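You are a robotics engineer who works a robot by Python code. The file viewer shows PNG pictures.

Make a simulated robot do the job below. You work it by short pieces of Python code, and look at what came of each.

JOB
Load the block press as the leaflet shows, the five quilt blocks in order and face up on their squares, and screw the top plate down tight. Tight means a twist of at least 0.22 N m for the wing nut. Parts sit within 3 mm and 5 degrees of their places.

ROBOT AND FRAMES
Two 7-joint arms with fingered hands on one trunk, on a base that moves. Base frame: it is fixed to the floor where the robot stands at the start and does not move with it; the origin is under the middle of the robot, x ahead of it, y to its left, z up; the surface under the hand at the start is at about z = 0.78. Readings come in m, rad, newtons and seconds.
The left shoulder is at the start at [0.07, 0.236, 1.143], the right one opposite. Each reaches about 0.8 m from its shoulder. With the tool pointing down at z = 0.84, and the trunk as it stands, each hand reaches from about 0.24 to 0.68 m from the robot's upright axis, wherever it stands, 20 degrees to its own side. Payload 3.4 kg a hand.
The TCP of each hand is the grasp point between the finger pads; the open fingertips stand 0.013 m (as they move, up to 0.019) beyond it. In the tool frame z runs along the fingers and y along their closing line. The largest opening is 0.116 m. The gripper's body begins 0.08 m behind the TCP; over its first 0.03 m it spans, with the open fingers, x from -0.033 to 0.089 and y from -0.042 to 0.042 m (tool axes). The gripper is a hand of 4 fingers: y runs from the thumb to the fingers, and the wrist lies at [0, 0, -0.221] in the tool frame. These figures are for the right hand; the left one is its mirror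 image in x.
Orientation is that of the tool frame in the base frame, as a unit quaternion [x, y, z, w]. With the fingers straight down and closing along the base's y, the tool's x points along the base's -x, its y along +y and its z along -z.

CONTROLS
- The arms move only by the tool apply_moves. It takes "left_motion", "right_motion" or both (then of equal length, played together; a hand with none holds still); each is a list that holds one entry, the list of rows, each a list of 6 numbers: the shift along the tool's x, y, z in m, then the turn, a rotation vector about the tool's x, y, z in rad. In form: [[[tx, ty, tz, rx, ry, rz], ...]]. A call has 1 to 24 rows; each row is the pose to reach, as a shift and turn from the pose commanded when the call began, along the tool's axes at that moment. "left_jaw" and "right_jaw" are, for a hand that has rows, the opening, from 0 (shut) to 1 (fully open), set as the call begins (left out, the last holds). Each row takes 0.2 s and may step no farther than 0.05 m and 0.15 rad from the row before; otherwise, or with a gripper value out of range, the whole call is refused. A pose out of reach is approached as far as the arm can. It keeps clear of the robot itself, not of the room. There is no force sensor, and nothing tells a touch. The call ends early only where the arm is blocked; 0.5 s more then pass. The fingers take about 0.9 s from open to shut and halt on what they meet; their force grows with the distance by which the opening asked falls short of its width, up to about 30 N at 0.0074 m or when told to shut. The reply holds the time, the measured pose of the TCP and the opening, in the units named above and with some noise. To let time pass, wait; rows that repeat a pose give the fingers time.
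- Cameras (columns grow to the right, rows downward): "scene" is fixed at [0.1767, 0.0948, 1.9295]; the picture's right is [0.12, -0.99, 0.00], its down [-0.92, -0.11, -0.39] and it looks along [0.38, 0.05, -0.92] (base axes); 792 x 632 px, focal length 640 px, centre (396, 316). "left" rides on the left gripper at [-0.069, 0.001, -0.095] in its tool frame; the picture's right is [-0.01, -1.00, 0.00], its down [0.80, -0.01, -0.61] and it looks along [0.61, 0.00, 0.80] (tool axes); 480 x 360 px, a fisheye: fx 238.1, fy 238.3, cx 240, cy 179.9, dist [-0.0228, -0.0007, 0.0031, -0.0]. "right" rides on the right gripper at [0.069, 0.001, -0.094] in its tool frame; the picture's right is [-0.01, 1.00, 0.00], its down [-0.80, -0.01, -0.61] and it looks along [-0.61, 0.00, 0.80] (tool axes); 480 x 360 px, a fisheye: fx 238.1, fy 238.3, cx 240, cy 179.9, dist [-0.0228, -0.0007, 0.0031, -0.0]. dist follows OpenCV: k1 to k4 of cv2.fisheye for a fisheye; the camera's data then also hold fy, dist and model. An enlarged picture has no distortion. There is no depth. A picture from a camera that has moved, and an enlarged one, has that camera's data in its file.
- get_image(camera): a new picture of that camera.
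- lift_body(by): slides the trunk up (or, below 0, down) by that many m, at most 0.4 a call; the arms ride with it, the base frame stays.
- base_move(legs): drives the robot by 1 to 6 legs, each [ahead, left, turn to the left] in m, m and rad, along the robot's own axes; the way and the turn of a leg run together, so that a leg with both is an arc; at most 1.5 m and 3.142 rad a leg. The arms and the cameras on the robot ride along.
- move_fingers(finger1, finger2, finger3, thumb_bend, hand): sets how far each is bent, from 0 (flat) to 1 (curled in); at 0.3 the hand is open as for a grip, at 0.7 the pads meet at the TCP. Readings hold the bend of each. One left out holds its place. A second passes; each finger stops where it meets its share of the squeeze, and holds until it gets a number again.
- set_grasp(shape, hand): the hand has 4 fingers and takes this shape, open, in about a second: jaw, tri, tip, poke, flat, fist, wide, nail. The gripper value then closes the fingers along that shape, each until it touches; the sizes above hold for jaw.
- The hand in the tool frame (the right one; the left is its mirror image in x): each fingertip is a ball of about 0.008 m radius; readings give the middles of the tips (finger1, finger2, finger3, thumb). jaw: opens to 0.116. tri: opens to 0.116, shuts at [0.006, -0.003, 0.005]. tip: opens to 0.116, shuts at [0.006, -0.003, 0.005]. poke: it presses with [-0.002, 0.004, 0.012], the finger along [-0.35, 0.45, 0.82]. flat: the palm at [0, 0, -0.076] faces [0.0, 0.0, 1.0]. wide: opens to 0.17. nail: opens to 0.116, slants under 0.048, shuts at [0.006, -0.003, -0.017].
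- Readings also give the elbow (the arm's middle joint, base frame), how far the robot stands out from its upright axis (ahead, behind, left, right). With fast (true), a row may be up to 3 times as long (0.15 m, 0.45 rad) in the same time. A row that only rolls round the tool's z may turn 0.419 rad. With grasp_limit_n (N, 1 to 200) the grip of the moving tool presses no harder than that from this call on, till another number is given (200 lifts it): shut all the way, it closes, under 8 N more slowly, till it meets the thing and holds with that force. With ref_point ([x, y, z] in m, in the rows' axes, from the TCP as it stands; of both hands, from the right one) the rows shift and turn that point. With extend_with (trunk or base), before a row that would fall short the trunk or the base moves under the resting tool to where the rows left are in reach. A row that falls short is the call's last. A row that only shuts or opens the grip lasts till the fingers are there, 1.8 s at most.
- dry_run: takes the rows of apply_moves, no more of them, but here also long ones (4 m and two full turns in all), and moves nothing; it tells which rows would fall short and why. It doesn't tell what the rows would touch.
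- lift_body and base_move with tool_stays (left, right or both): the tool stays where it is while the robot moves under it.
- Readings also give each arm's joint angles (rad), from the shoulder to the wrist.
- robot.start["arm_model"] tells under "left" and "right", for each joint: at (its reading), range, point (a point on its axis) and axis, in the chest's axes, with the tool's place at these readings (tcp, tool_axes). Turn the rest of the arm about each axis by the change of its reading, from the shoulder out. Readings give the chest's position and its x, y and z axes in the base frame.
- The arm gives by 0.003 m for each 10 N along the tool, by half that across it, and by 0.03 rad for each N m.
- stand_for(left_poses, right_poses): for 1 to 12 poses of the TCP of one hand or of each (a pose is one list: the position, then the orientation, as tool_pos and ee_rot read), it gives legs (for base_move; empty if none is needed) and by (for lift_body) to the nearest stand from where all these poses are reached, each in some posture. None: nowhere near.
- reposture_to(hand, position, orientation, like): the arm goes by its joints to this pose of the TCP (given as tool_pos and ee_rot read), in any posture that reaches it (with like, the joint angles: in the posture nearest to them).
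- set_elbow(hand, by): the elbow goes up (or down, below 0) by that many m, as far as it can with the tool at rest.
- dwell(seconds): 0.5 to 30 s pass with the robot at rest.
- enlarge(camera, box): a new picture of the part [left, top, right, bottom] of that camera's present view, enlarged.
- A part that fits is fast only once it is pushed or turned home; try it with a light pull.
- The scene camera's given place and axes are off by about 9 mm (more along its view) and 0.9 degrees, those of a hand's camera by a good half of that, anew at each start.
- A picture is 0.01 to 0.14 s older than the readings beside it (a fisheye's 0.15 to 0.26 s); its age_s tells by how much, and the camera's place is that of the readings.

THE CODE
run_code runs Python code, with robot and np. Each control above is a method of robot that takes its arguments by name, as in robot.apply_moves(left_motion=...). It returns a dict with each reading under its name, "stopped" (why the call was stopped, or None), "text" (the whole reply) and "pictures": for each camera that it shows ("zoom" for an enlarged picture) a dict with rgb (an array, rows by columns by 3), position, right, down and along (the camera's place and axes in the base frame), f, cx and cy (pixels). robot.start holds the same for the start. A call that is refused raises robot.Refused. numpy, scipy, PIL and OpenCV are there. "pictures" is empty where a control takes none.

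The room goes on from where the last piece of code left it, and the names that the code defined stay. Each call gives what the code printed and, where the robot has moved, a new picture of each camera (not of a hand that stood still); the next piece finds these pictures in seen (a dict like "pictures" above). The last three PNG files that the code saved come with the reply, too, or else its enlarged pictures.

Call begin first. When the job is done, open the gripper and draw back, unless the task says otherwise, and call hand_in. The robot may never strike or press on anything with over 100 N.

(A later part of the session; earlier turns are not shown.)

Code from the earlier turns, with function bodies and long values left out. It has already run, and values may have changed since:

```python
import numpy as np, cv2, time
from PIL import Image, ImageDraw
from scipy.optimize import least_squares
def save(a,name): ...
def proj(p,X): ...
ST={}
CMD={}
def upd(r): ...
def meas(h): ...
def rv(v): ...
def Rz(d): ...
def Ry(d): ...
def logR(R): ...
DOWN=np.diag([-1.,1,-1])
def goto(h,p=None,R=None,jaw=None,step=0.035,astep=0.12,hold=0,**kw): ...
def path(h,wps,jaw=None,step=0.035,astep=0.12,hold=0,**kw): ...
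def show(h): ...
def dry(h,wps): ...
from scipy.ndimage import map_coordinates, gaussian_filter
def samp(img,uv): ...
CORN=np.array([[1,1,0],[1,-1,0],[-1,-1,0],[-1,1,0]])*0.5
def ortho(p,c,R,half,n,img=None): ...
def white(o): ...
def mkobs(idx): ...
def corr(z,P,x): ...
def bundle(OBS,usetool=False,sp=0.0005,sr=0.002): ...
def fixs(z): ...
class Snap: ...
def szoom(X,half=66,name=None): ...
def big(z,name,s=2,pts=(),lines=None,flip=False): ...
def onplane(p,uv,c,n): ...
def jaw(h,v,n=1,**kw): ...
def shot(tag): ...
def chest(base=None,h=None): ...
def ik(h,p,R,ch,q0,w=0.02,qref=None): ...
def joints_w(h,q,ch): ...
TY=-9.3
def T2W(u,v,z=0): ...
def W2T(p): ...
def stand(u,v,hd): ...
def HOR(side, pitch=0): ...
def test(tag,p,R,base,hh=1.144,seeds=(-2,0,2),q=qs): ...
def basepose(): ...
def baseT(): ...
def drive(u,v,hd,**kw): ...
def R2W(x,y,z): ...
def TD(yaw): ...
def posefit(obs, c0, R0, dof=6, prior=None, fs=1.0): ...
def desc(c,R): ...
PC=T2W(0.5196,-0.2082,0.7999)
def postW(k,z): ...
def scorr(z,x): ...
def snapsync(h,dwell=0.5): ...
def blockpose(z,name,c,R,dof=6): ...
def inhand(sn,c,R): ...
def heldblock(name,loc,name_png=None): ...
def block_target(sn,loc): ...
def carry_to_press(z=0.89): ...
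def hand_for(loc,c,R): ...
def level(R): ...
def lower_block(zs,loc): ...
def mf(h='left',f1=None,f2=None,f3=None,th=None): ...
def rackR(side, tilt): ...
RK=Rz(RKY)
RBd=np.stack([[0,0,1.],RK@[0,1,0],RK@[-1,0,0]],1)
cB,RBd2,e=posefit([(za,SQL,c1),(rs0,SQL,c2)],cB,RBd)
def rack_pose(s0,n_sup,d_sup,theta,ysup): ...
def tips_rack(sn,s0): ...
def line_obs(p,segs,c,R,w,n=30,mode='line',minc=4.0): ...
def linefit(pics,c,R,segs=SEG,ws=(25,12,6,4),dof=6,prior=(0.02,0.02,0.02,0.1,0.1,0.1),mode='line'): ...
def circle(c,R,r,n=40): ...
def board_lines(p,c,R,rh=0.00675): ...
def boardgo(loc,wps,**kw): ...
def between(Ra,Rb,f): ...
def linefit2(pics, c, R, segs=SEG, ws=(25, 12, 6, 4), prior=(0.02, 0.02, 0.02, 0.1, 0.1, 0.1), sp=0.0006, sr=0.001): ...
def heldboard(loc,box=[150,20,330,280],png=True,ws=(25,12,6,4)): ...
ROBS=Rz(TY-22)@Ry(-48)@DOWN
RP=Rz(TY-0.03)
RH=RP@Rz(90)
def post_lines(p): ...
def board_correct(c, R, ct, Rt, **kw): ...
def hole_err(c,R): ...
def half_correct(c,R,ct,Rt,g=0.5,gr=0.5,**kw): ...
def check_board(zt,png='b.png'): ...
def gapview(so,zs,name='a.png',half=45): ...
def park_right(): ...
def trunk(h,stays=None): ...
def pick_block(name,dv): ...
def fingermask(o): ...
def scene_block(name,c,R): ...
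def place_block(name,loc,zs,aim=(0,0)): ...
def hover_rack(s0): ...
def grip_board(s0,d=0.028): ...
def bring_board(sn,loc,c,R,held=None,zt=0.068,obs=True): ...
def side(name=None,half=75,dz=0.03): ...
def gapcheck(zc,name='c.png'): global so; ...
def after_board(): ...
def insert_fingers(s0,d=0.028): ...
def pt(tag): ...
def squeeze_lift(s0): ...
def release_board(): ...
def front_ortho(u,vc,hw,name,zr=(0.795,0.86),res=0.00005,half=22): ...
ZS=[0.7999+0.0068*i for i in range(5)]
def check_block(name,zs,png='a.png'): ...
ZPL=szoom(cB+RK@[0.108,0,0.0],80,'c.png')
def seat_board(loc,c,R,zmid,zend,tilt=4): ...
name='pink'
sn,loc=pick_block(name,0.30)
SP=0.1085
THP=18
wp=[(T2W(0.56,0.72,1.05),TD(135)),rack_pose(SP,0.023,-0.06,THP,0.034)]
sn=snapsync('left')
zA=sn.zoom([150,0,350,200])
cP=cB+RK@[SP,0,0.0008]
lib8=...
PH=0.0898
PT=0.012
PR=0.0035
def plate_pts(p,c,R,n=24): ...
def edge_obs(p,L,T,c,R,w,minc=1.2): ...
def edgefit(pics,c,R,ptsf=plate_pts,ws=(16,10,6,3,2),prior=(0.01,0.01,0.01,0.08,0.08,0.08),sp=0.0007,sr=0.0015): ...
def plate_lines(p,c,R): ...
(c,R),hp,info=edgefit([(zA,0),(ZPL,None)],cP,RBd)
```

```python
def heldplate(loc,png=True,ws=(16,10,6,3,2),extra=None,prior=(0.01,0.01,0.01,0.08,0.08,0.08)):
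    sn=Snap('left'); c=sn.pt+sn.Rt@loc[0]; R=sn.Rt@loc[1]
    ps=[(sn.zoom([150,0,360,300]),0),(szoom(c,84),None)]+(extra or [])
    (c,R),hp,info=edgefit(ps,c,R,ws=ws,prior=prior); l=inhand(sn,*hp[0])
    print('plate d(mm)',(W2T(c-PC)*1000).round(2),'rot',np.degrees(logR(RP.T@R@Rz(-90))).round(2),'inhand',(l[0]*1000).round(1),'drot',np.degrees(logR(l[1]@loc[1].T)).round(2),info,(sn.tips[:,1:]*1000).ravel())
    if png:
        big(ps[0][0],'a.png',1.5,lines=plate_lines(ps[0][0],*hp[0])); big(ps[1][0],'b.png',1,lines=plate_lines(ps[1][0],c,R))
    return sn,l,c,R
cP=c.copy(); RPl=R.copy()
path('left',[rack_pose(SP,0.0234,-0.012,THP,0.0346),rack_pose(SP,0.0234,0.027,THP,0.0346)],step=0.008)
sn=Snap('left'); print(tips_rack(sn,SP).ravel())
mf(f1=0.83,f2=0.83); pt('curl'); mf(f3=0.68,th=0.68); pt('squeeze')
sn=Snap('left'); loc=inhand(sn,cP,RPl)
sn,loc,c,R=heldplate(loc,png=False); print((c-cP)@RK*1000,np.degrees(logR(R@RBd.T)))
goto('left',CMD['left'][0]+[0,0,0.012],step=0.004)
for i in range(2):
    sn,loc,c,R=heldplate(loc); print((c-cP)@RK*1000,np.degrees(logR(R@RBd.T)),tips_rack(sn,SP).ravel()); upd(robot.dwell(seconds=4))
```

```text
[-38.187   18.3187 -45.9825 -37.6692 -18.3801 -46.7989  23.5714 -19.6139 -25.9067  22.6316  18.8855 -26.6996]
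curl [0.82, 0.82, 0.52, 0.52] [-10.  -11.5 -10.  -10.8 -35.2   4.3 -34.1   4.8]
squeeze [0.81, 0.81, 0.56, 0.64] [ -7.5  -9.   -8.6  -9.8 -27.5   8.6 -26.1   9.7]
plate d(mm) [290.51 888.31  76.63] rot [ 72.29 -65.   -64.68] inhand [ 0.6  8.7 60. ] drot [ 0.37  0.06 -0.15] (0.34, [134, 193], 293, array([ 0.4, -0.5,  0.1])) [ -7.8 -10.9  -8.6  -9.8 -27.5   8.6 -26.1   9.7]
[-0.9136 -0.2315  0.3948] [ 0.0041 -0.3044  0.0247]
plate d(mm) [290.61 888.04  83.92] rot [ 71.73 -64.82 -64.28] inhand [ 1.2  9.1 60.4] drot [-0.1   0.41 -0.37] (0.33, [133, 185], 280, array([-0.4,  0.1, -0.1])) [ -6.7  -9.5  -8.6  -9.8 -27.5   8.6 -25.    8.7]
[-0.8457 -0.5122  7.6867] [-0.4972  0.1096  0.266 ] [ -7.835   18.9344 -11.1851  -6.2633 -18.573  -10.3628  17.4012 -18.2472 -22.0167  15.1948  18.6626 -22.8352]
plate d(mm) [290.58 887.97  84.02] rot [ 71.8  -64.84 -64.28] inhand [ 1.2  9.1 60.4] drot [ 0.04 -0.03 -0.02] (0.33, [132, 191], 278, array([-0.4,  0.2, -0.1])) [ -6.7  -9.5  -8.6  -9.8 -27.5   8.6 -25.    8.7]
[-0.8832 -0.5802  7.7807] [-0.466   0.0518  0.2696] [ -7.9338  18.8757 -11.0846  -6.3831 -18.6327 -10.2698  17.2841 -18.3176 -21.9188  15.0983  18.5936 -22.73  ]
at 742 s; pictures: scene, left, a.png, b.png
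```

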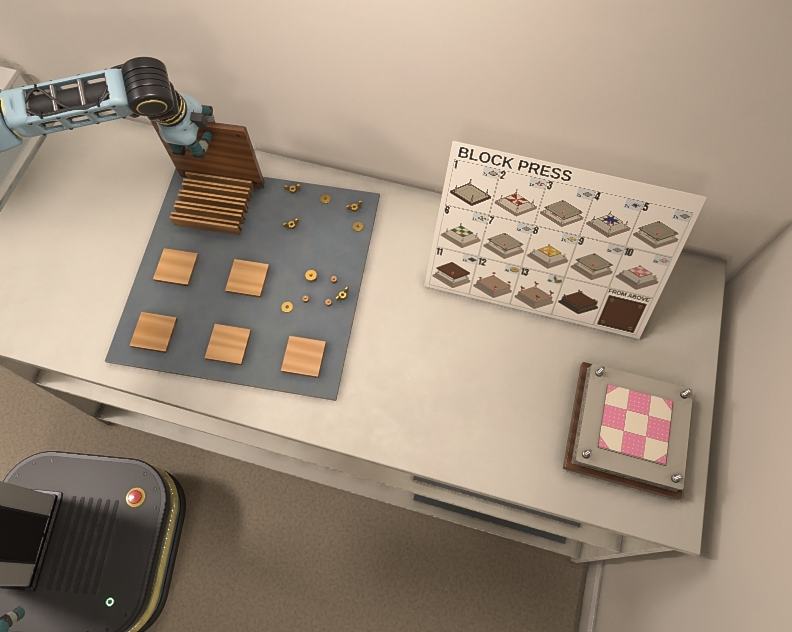

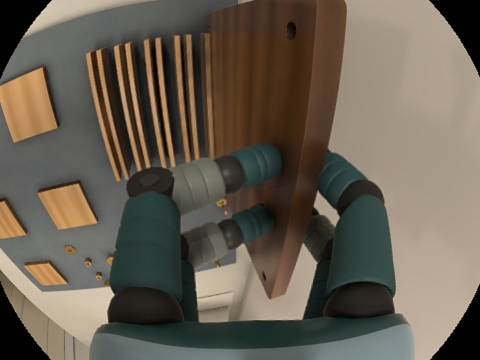

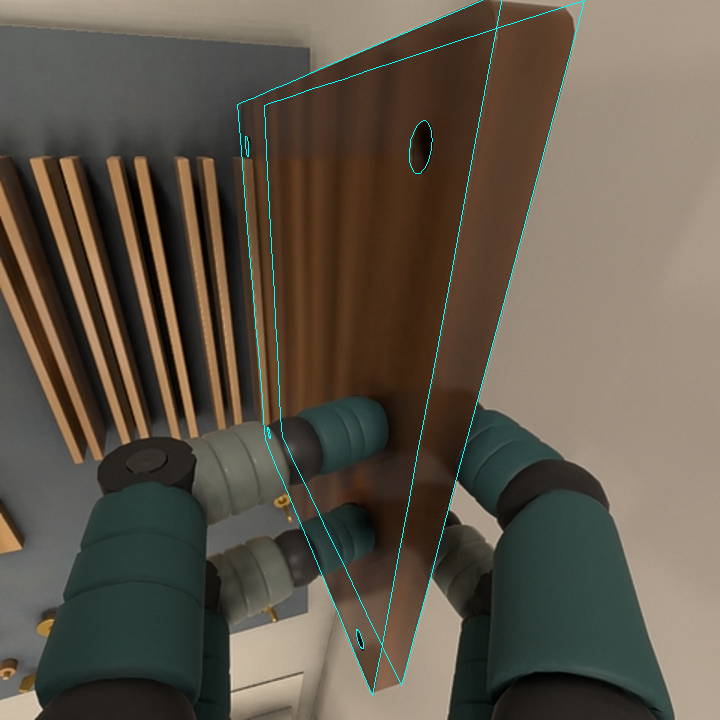

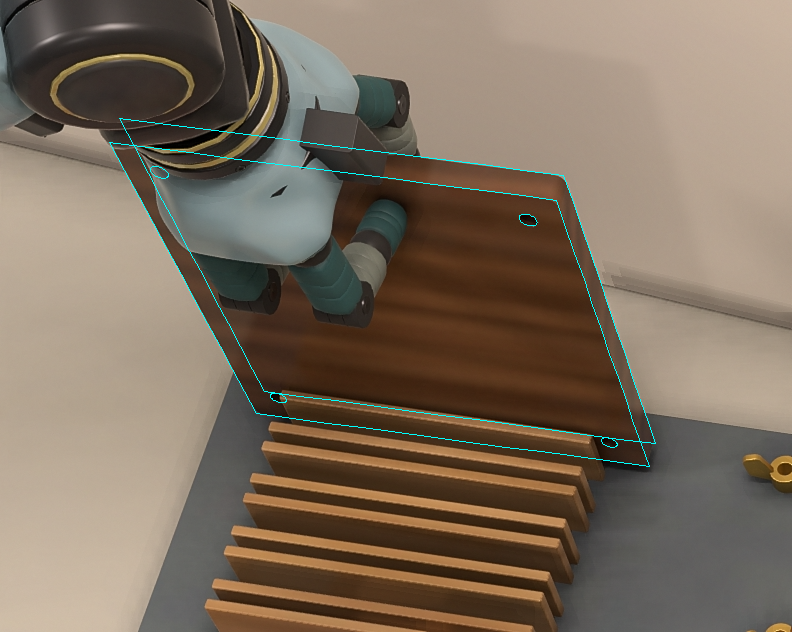

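```python
goto('left',CMD['left'][0]+[0,0,0.036],step=0.006)
sn,loc,c,R=heldplate(loc,png=False,ws=(30,20,12,6,3,2)); print((c-cP)@RK*1000,np.degrees(logR(R@RBd.T)))
assert c[2]>cP[2]+0.036 and loc[0][2]<0.066
CMD['left']=(sn.pt,sn.Rt)
boardgo(loc,[(c+RK@[-0.02,0,0.015],R),(T2W(0.56,0.60,0.945),R)],step=0.02,astep=0.08)
Rhang=R
drive(0.04,0.44,-80)
boardgo(loc,[(T2W(0.53,0.08,0.915),between(Rhang,RH,0.55))],step=0.015,astep=0.06)
sn,loc,c,R=heldplate(loc,ws=(30,20,12,6,3,2)); show('left')
```

```text
plate d(mm) [291.   887.26 121.67] rot [ 72.37 -64.13 -62.72] inhand [ 1.7  8.3 61.3] drot [ 0.39 -0.03 -1.27] (0.23, [131, 198], 304, array([0. , 0.6, 0.3])) [ -6.7  -9.5  -8.6  -9.8 -27.5   8.6 -25.    8.7]
[-0.5394 -1.3311 45.4321] [-0.9089 -0.2009  1.7837]
base T [  0.0421   0.4396 -79.8635] out [0.454, 0.263, 0.57, 0.522]
plate d(mm) [ 14.29 289.62 114.61] rot [ 34.92 -27.7  -27.11] inhand [ 1.9  6.3 61.2] drot [ 1.66 -0.62 -1.89] (0.26, [129, 188], 288, array([-0.8,  0.1, -0.4])) [ -6.7  -9.5  -9.8 -10.9 -29.5   8.5 -25.    8.7]
left pos [0.5539 0.0317 0.9606] errmm [ 0.2 -0.7  0.9] errdeg [ 0.2  -0.36  0.04] gap 0.0107 q [ 1.06  2.08 -1.22  2.16  1.93 -0.75 -0.94] elbow [0.6006, 0.457, 1.2013]
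at 756 s; pictures: scene, right, left, a.png, b.png
```

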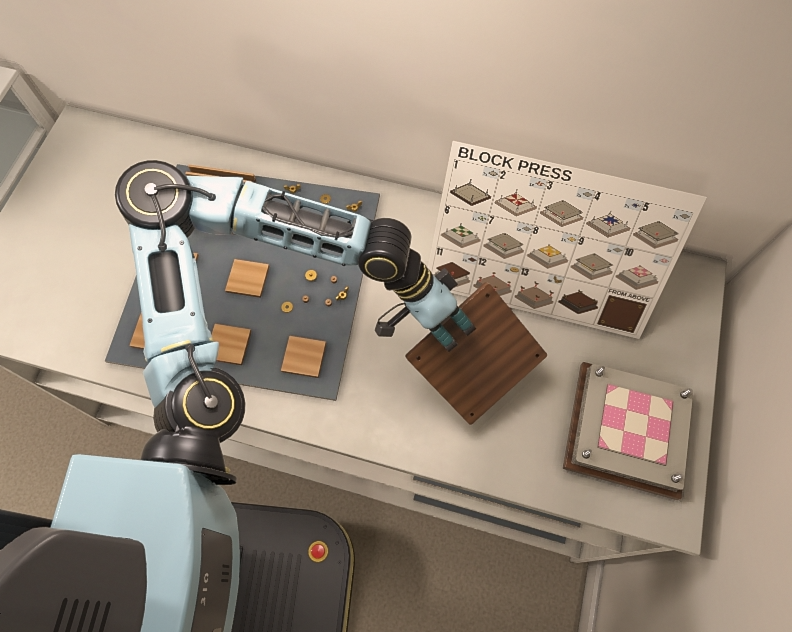

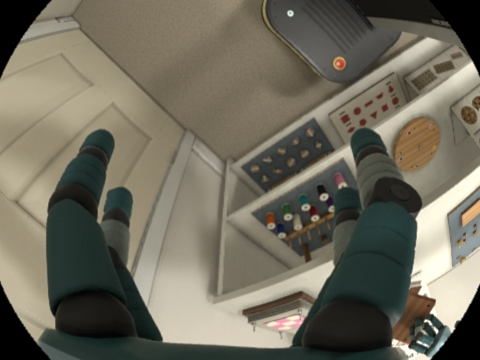

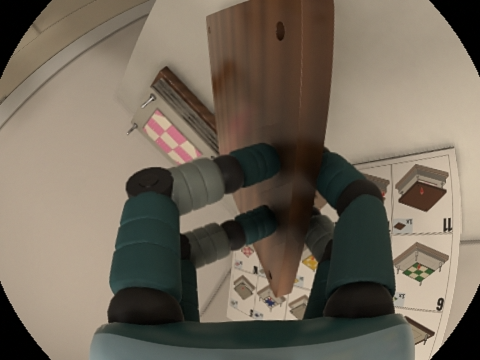

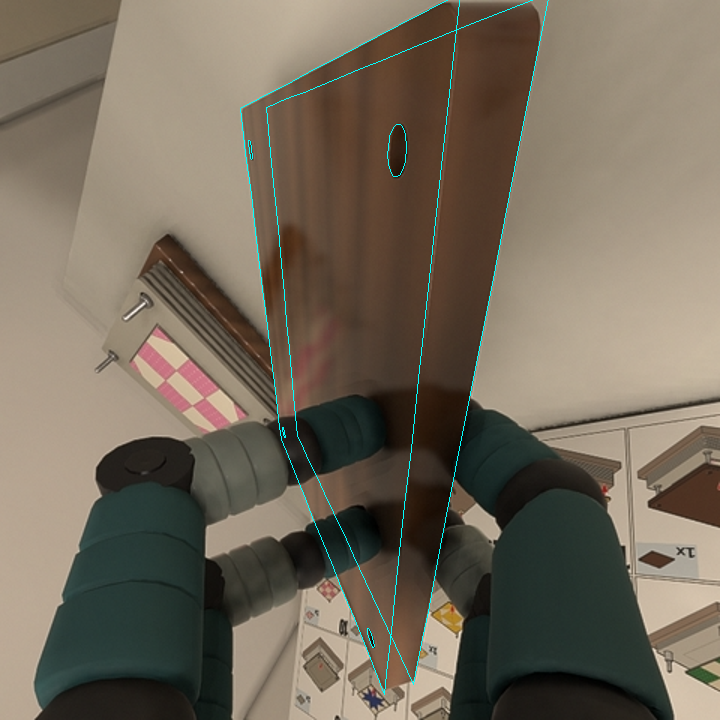

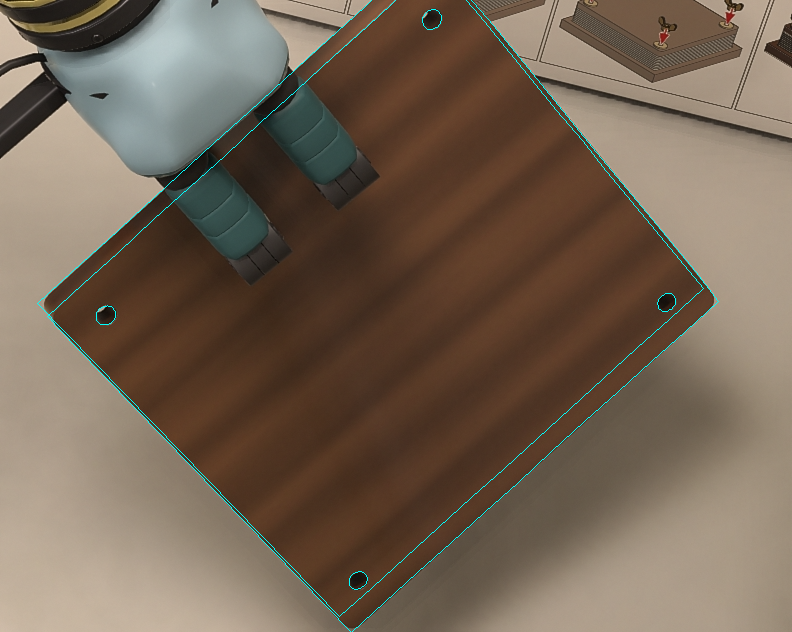

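```python
trunk(0.955,'left'); snapsync('left'); show('left'); print(ST['chest position'])
boardgo(loc,[(T2W(0.52,0.01,0.89),RH)],step=0.015,astep=0.06); show('left')
sn,loc,c,R=heldplate(loc,png=False,ws=(30,20,12,6,3,2))
path('right',[(T2W(0.10,0.02,0.87),Rz(TY-30)@Ry(-20)@DOWN),(T2W(0.27,-0.115,0.825),ROBS)]); show('right')
sn,loc,c,R=heldplate(loc); show('left')
```

```text
left pos [0.5541 0.0327 0.9606] errmm [-0.   0.3  0. ] errdeg [-0.03  0.09 -0.01] gap 0.0107 q [ 1.1   1.98 -0.64  1.96  2.09 -1.32 -0.79] elbow [0.6057, 0.4397, 1.02]
[0.1132, 0.4266, 0.9563]
left pos [ 0.5219 -0.0138  0.8998] errmm [-1.   0.3 -0.9] errdeg [ 0.05 -0.21 -0.07] gap 0.011 q [ 1.05  2.26 -1.22  2.4   2.03 -0.   -0.35] elbow [0.5742, 0.4904, 1.0403]
plate d(mm) [  1.74 218.48  87.88] rot [0.43 1.11 0.64] inhand [ 2.9  5.1 61.5] drot [ 0.38  0.34 -1.45] (0.34, [128, 217], 308, array([-0.5, -0.2,  0.1])) [ -6.7  -9.5 -10.3 -11.6 -29.5   8.5 -25.    8.7]
right pos [ 0.248  -0.157   0.8237] errmm [ 0.1  0.1 -1.3] errdeg [-0.12 -0.04 -0.13] gap 0.1159 q [ 1.38  0.21 -1.26  1.38 -1.91  0.96  1.7 ] elbow [-0.1536, 0.0844, 0.9148]
plate d(mm) [  2.41 218.67  87.7 ] rot [0.48 1.23 0.63] inhand [ 3.1  5.1 61. ] drot [ 0.03  0.14 -0.04] (0.28, [125, 217], 306, array([-0.7, -0.3, -0. ])) [ -6.7  -9.5 -10.3 -11.6 -30.3   9.1 -25.    8.7]
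left pos [ 0.524  -0.0139  0.8997] errmm [ 1.1  0.2 -1. ] errdeg [ 0.07 -0.1  -0.3 ] gap 0.011 q [ 1.06  2.26 -1.22  2.4   2.02 -0.01 -0.35] elbow [0.5748, 0.4939, 1.0398]
at 768 s; pictures: scene, right, left, a.png, b.png
```

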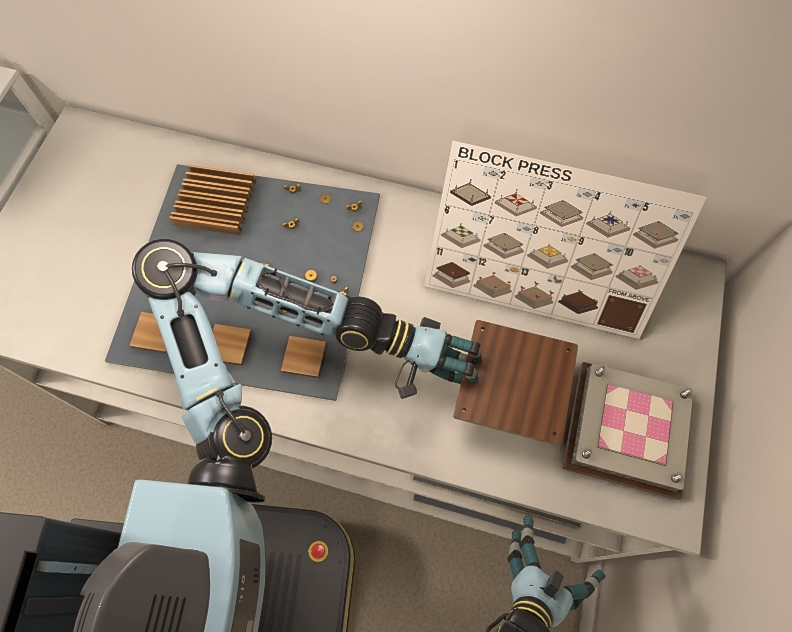

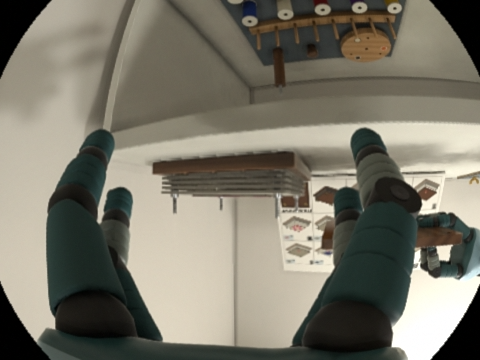

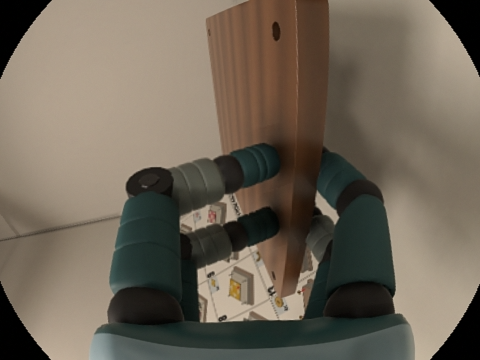

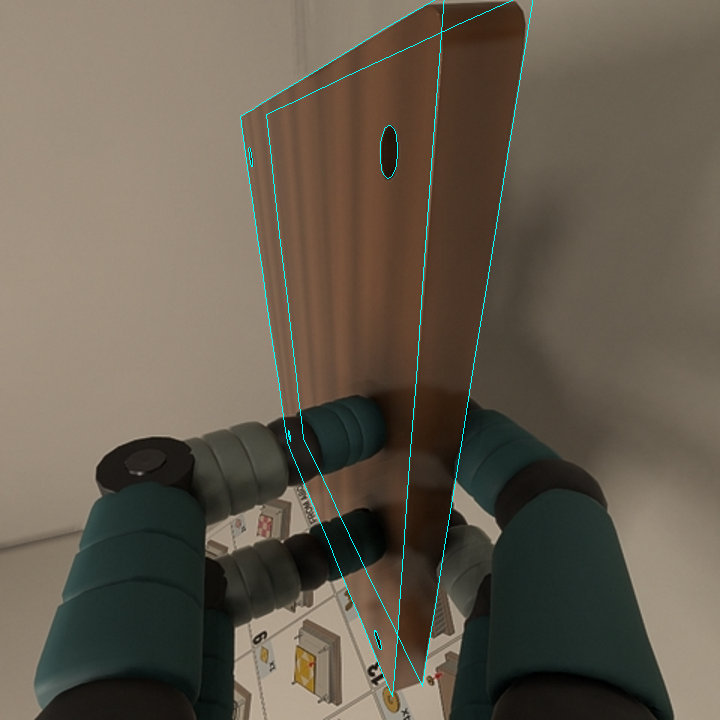

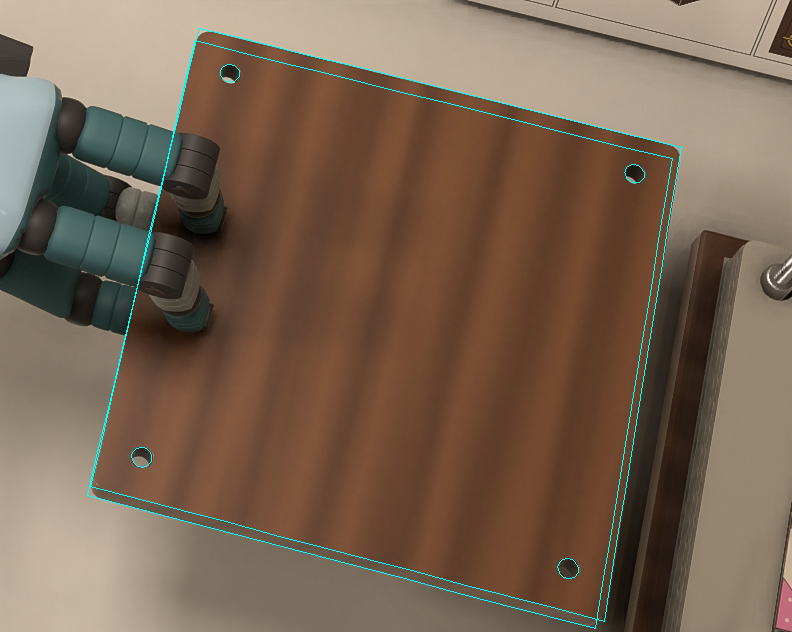

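```python
CMD['left']=(sn.pt,sn.Rt)
boardgo(loc,[(T2W(0.52,-0.01,0.90),RH),(PC+[0,0,0.10],RH),(PC+[0,0,0.08],RH)],step=0.015,astep=0.05); show('left')
so=Snap('right'); zo=so.at(PC+T2W(-0.03,0.0,0.06),85)
sn,loc,c,R=heldplate(loc); print(hole_err(c,R).round(2).ravel())
big(zo,'c.png',2.5,flip=True)
```

```text
left pos [ 0.4875 -0.2276  0.8912] errmm [0.8 2.1 0. ] errdeg [-0.01 -0.09  0.23] gap 0.0116 q [-0.52  2.25  0.12  1.76  2.4   0.26 -0.33] elbow [0.5575, 0.2534, 1.0946]
plate d(mm) [-0.52  1.06 80.89] rot [-0.26 -0.18 -1.31] inhand [ 1.4  6.2 61.2] drot [-0.53 -1.37  0.57] (0.28, [130, 207], 312, array([-0.4,  0.3, -0.2])) [ -6.2 -11.1  -9.6 -11.1 -28.6   8.9 -24.1   9.1]
[ 1.17 -0.68 -2.26 -0.64 -2.22  2.8   1.22  2.75]
at 773 s; pictures: scene, left, a.png, b.png, c.png
```

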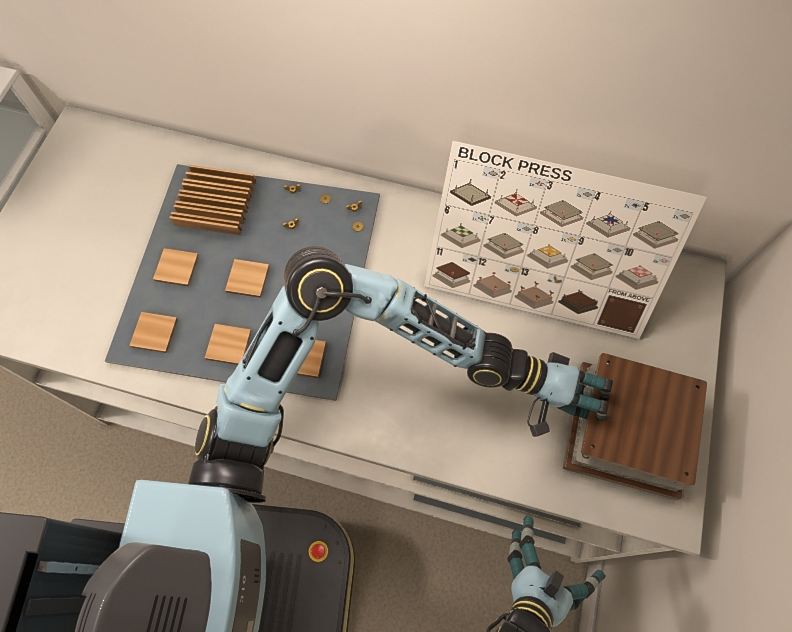

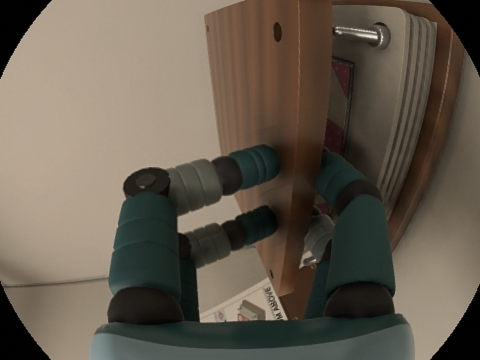

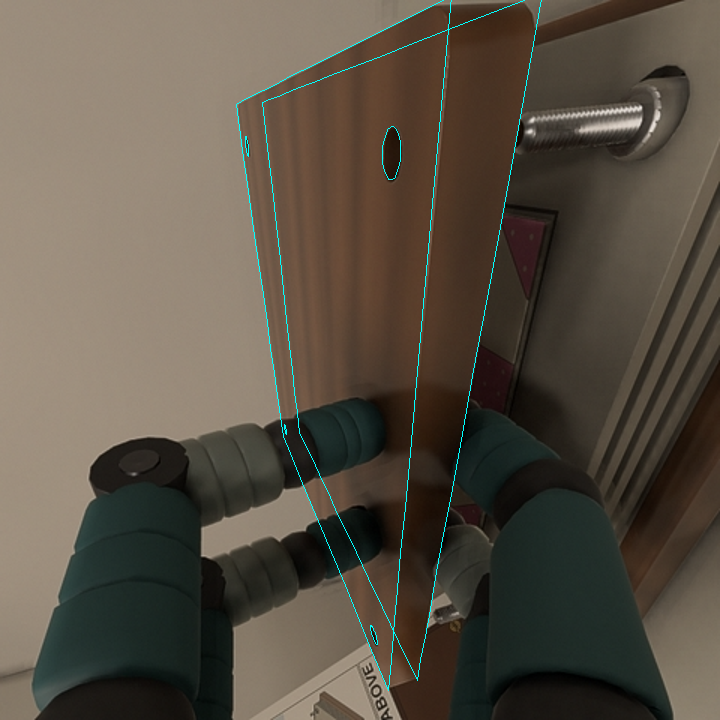

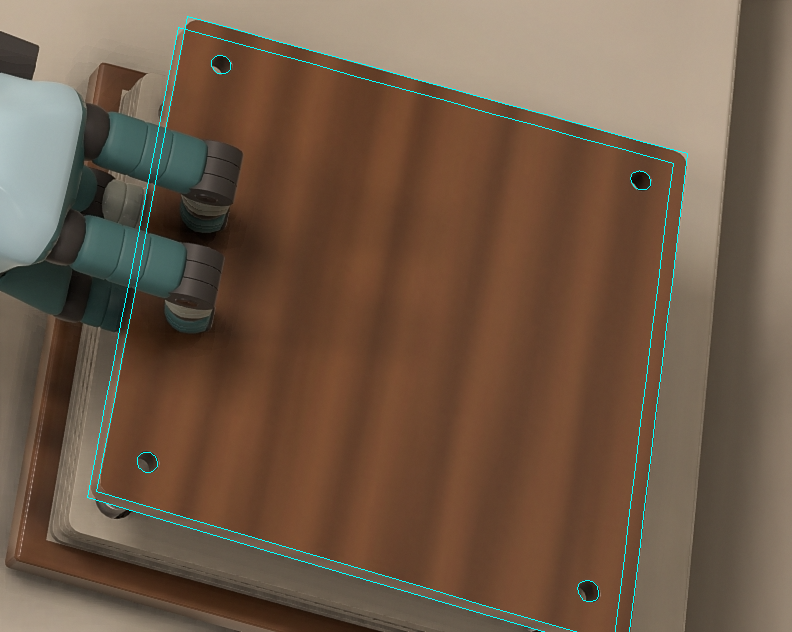

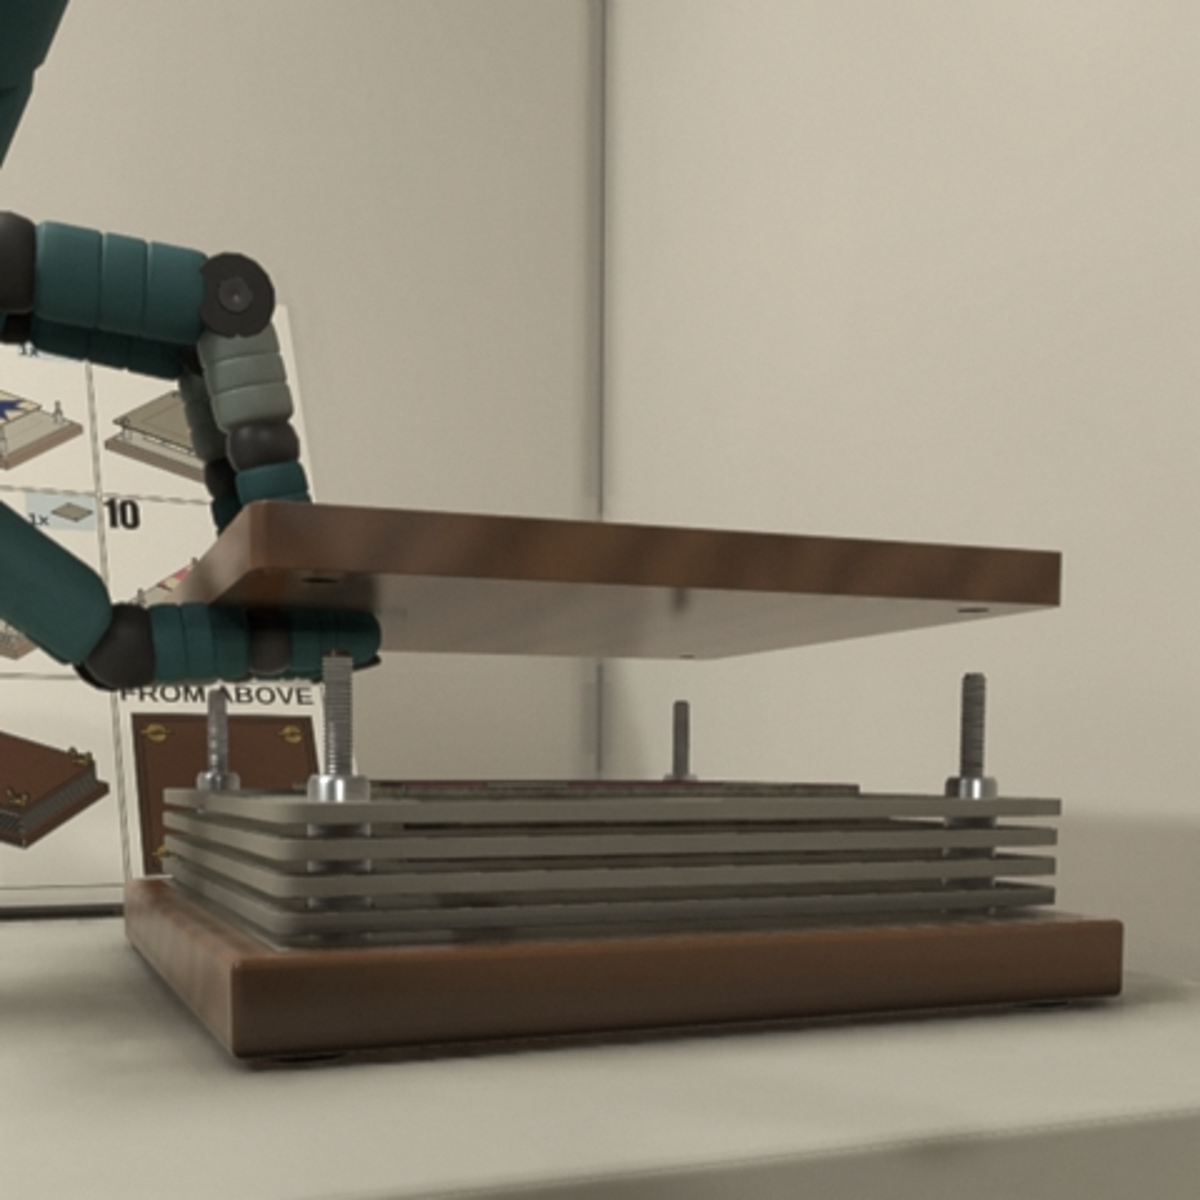

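```python
def plate_err(c,R): return hole_err(c+R@[0,0,-PT],R)
board_correct(c,R,PC+[0,0,0.075],RH,step=0.003,astep=0.01)
for i in range(5):
    sn,loc,c,R=heldplate(loc,png=False,ws=(10,6,3,2)); e=plate_err(c,R); print(e.round(2).ravel())
    if np.abs(e).max()<0.55 and abs(c[2]-PC[2]-0.0715)<0.001: break
    if i==4: break
    g=0.6 if np.abs(e).max()<1.5 else 0.8
    board_correct(c,R,np.r_[(c+(PC-c)*g)[:2],PC[2]+0.0715],between(R,RH,0.6),hold=1)
show('left')
ims=[so.at(postW(k,0.857),20)['rgb'][::-1,::-1] for k in('NL','FR','NR')]
save(np.hstack(ims),'c.png')
```

```text
plate d(mm) [-1.41 -0.64 75.65] rot [ 0.07 -0.01 -0.21] inhand [ 1.4  6.2 60.8] drot [ 0.06 -0.02 -0.01] (0.25, [128, 206], 311, array([-0.5, -0.1,  0.1])) [ -6.2 -11.1  -9.6 -11.1 -28.6   8.9 -24.1   9.1]
[-1.13 -0.89 -1.68 -0.89 -1.68 -0.35 -1.13 -0.35]
plate d(mm) [-0.43 -0.12 71.02] rot [ 0.05 -0.04 -0.22] inhand [ 1.3  6.3 61.1] drot [-0.06  0.02  0.08] (0.22, [132, 207], 318, array([ 0.1, -0.1, -0.2])) [ -6.2 -11.1  -9.6 -11.1 -28.6   8.9 -24.1   9.1]
[-0.13 -0.4  -0.71 -0.4  -0.7   0.18 -0.13  0.18]
plate d(mm) [ 0.89 -0.07 71.77] rot [-0.12 -0.11  0.3 ] inhand [ 1.3  6.2 61.3] drot [-0.01 -0.06  0.01] (0.23, [130, 207], 315, array([ 0.4,  0.3, -0.4])) [ -6.2 -11.1  -9.6 -11.1 -28.6   8.9 -24.1   9.1]
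[ 0.52  0.29  1.3   0.3   1.3  -0.48  0.53 -0.48]
plate d(mm) [ 0.87 -0.05 71.62] rot [-0.12 -0.12  0.29] inhand [ 1.3  6.3 61.2] drot [-0.01 -0.    0.01] (0.24, [129, 209], 311, array([ 0.4,  0.3, -0.4])) [ -6.2 -11.1  -9.6 -11.1 -28.6   8.9 -24.1   9.1]
[ 0.52  0.3   1.27  0.31  1.27 -0.44  0.52 -0.45]
plate d(mm) [-0.89 -0.14 70.83] rot [ 0.2  -0.03 -0.23] inhand [ 1.3  6.2 61.2] drot [ 0.01  0.01 -0.04] (0.23, [127, 209], 313, array([ 0.1,  0.3, -0.1])) [ -6.2 -11.1  -9.6 -11.1 -28.6   8.9 -24.1   9.1]
[-0.58 -0.4  -1.18 -0.4  -1.17  0.2  -0.58  0.19]
left pos [ 0.4864 -0.2289  0.8817] errmm [0.2 1.3 0.1] errdeg [ 0.28 -0.34  0.13] gap 0.0116 q [-0.54  2.29  0.1   1.76  2.46  0.3  -0.34] elbow [0.5536, 0.2464, 1.1011]
at 779 s; pictures: scene, left, c.png
```

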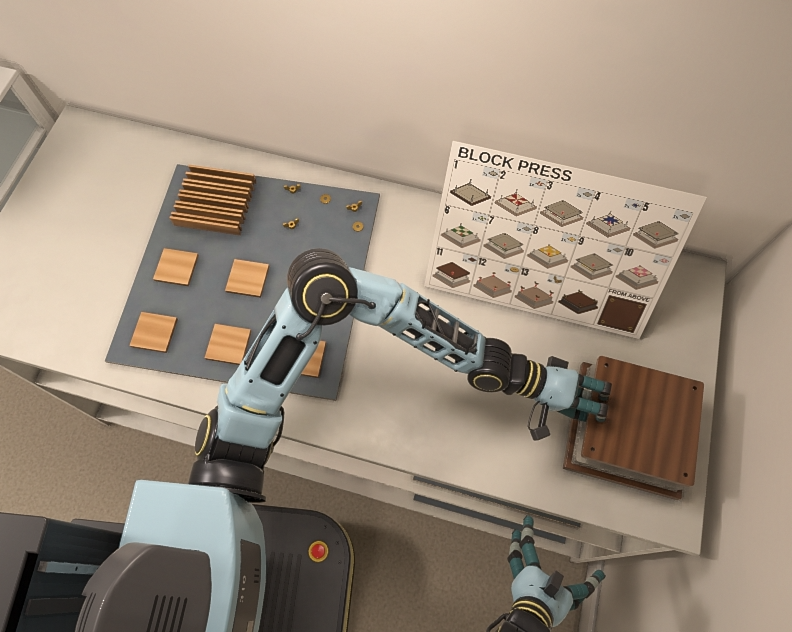

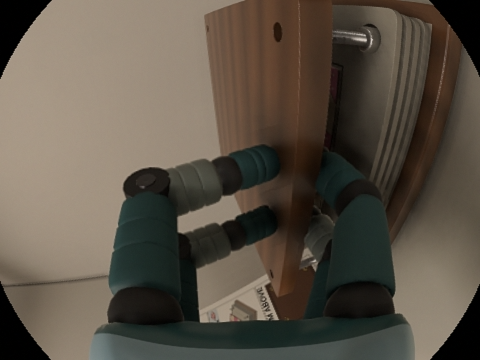

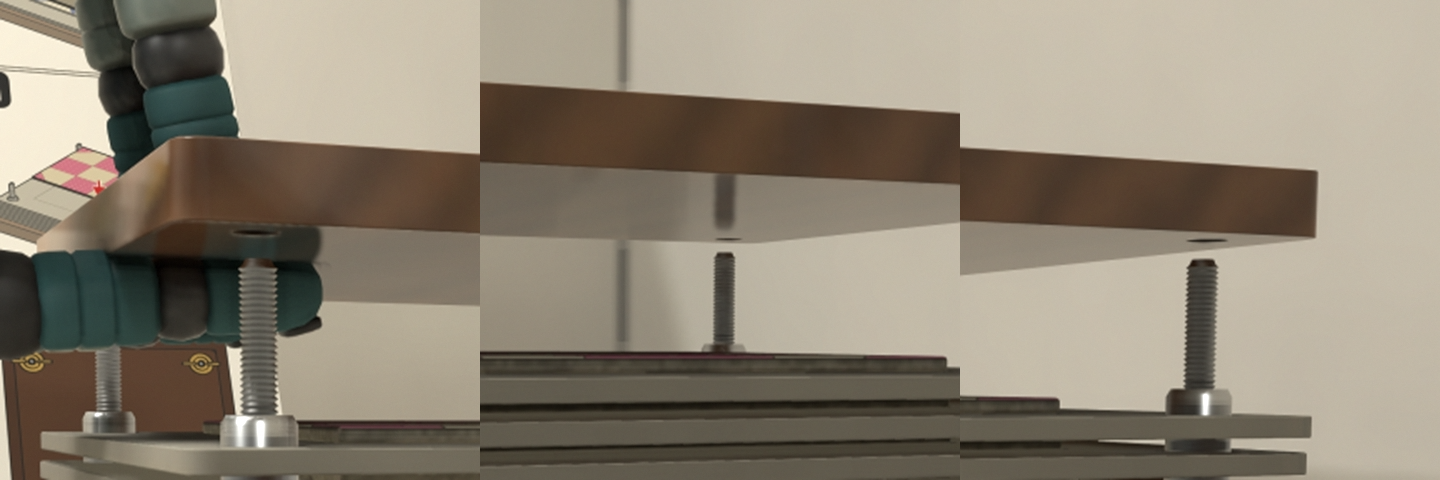

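```python
goto('left',CMD['left'][0]+T2W(0.0007,0.0001,-0.0012),hold=1)
sn,loc,c,R=heldplate(loc,png=False,ws=(10,6,3,2)); e=plate_err(c,R); print(e.round(2).ravel())
ims=[so.at(postW(k,0.857),20)['rgb'][::-1,::-1] for k in('NL','FR','NR')]
save(np.array(Image.fromarray(np.hstack([a[160:330,150:330] for a in ims])).resize((1620,510),Image.BICUBIC)),'c.png')
```

```text
plate d(mm) [-0.12  0.19 70.36] rot [ 0.26  0.01 -0.23] inhand [ 1.3  6.2 60.9] drot [ 0.02 -0.    0.01] (0.23, [128, 207], 316, array([-0.6,  0. , -0.2])) [ -6.2 -11.1  -9.6 -11.1 -28.6   8.9 -24.1   9.1]
[ 0.18 -0.05 -0.41 -0.04 -0.41  0.55  0.18  0.54]
at 781 s; pictures: scene, c.png
```

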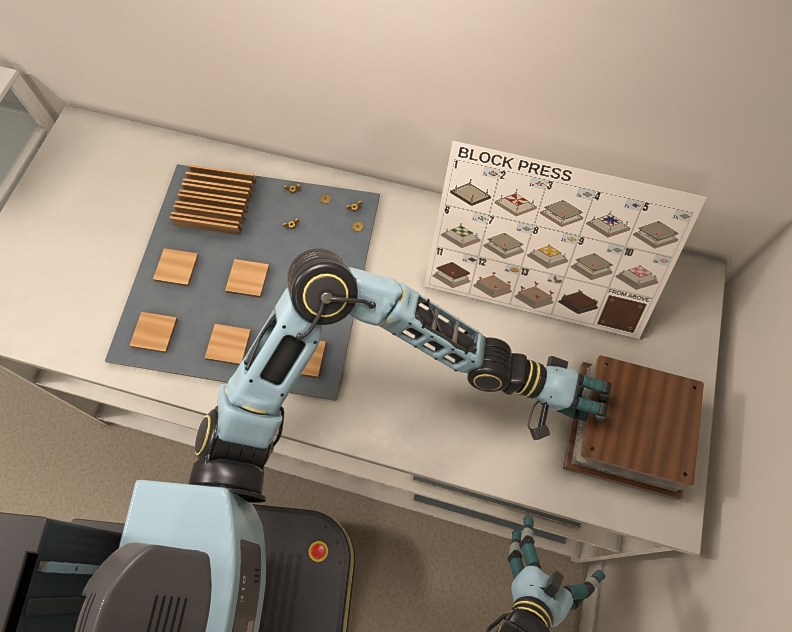

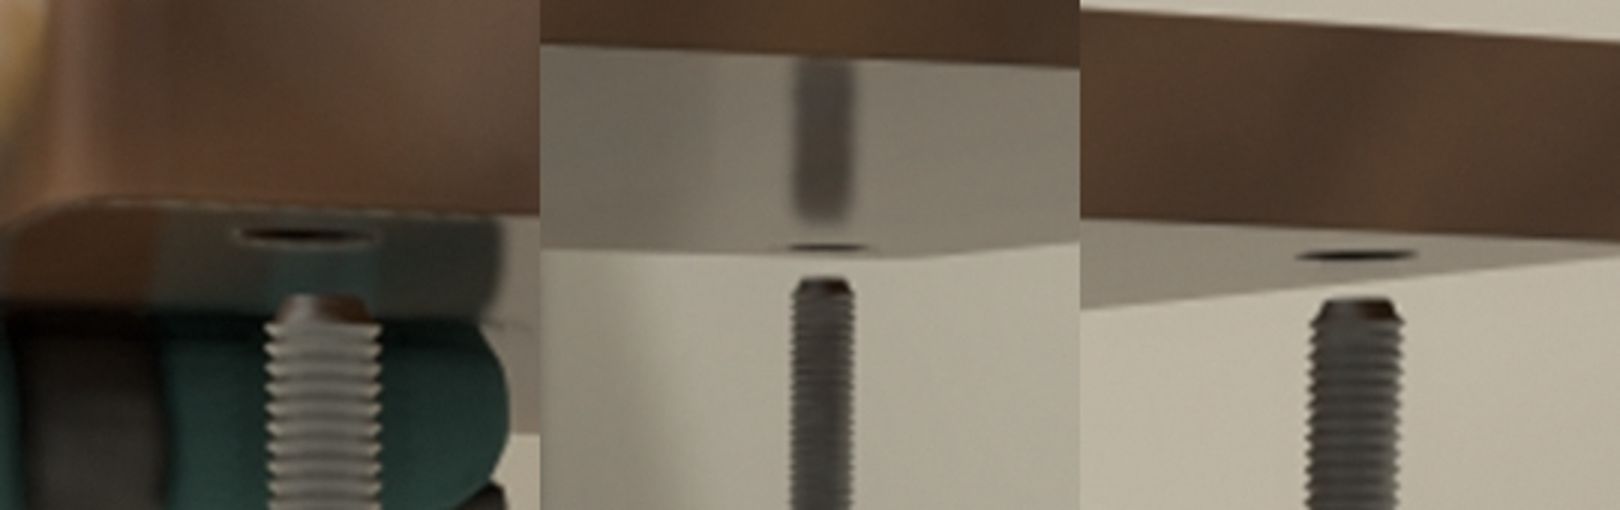

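```python
sn,loc,c,R=heldplate(loc); print(plate_err(c,R)); side('c.png'); show('left')
print(CMD['left'][0], meas('left')[0])
```

```text
plate d(mm) [-0.11  0.16 70.32] rot [ 0.26  0.   -0.23] inhand [ 1.3  6.2 60.9] drot [-0.  0.  0.] (0.23, [129, 208], 319, array([-0.6,  0. , -0.1])) [ -6.2 -11.1  -9.6 -11.1 -28.6   8.9 -24.1   9.1]
[[ 0.1874 -0.0852]
 [-0.4048 -0.0822]
 [-0.4033  0.51  ]
 [ 0.1889  0.507 ]]
left pos [ 0.4862 -0.23    0.8817] errmm [-0.7  0.2  1.3] errdeg [ 0.28 -0.34  0.13] gap 0.0116 q [-0.54  2.29  0.1   1.76  2.45  0.3  -0.34] elbow [0.5558, 0.246, 1.0979]
[ 0.4869 -0.2302  0.8804] [ 0.4862 -0.23    0.8817]
at 781 s; pictures: scene, a.png, b.png, c.png
```

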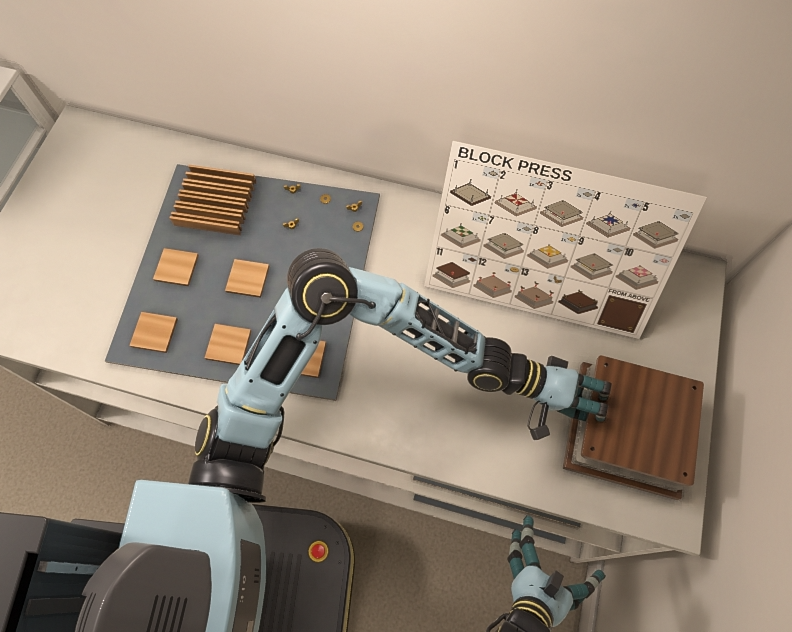

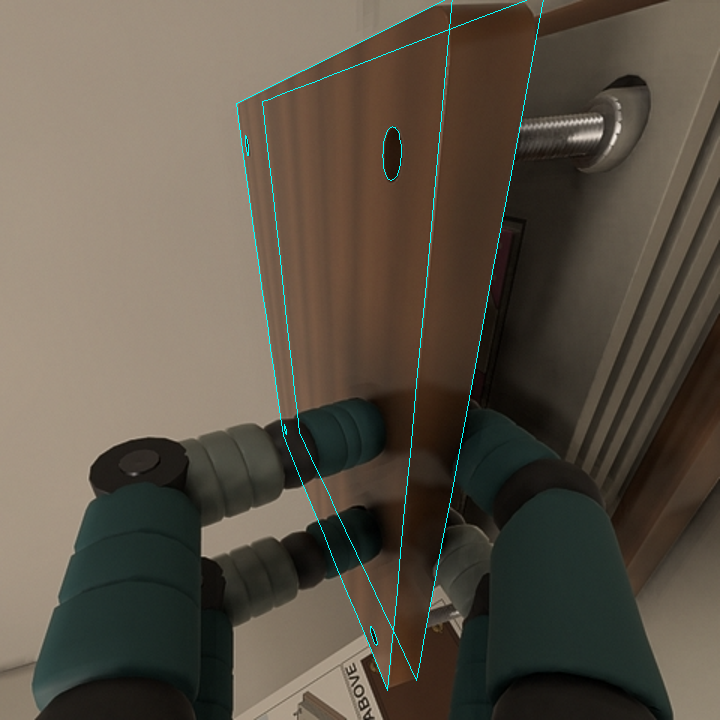

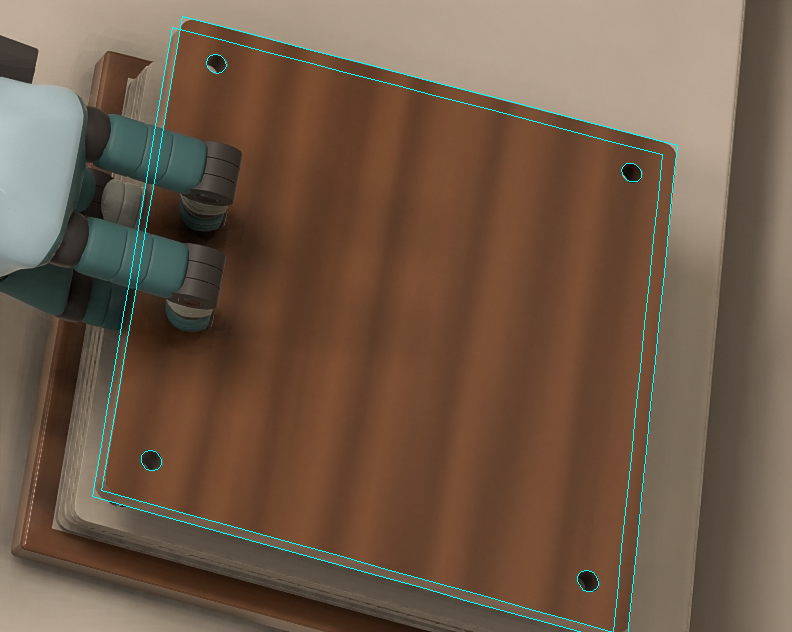

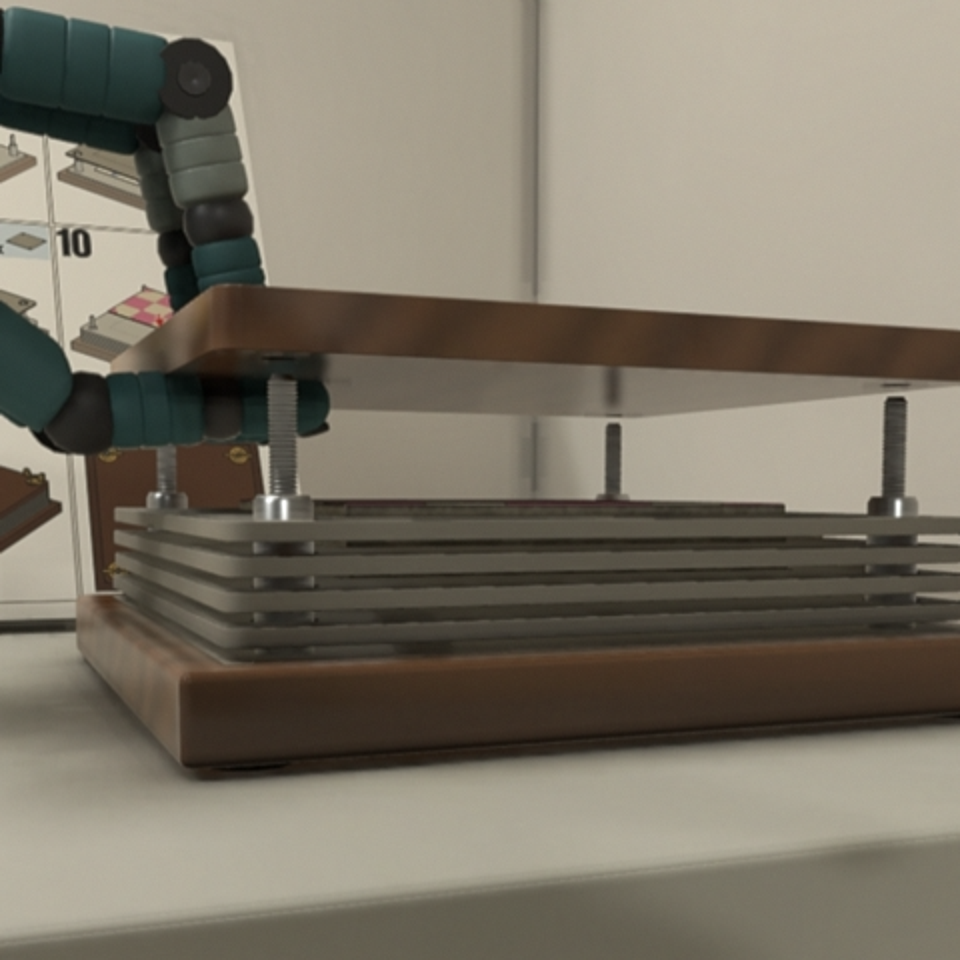

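```python
goto('left',CMD['left'][0]+[0,0,-0.005],step=0.001)
sn,loc,c,R=heldplate(loc); print(plate_err(c,R)); side('c.png'); show('left')
```

```text
plate d(mm) [ 0.1   0.06 64.74] rot [ 0.23 -0.   -0.22] inhand [ 1.4  6.3 61.2] drot [-0.03 -0.   -0.07] (0.24, [129, 209], 320, array([ 0. ,  0.2, -0.1])) [ -6.2 -11.1  -9.6 -11.1 -28.6   8.9 -24.1   9.1]
[[ 0.3892 -0.1866]
 [-0.1896 -0.184 ]
 [-0.1882  0.3948]
 [ 0.3906  0.3922]]
left pos [ 0.4864 -0.2296  0.877 ] errmm [-0.5  0.6  1.6] errdeg [ 0.28 -0.34  0.13] gap 0.0117 q [-0.56  2.28  0.11  1.76  2.45  0.31 -0.34] elbow [0.5545, 0.2437, 1.0951]
at 783 s; pictures: scene, left, a.png, b.png, c.png
```

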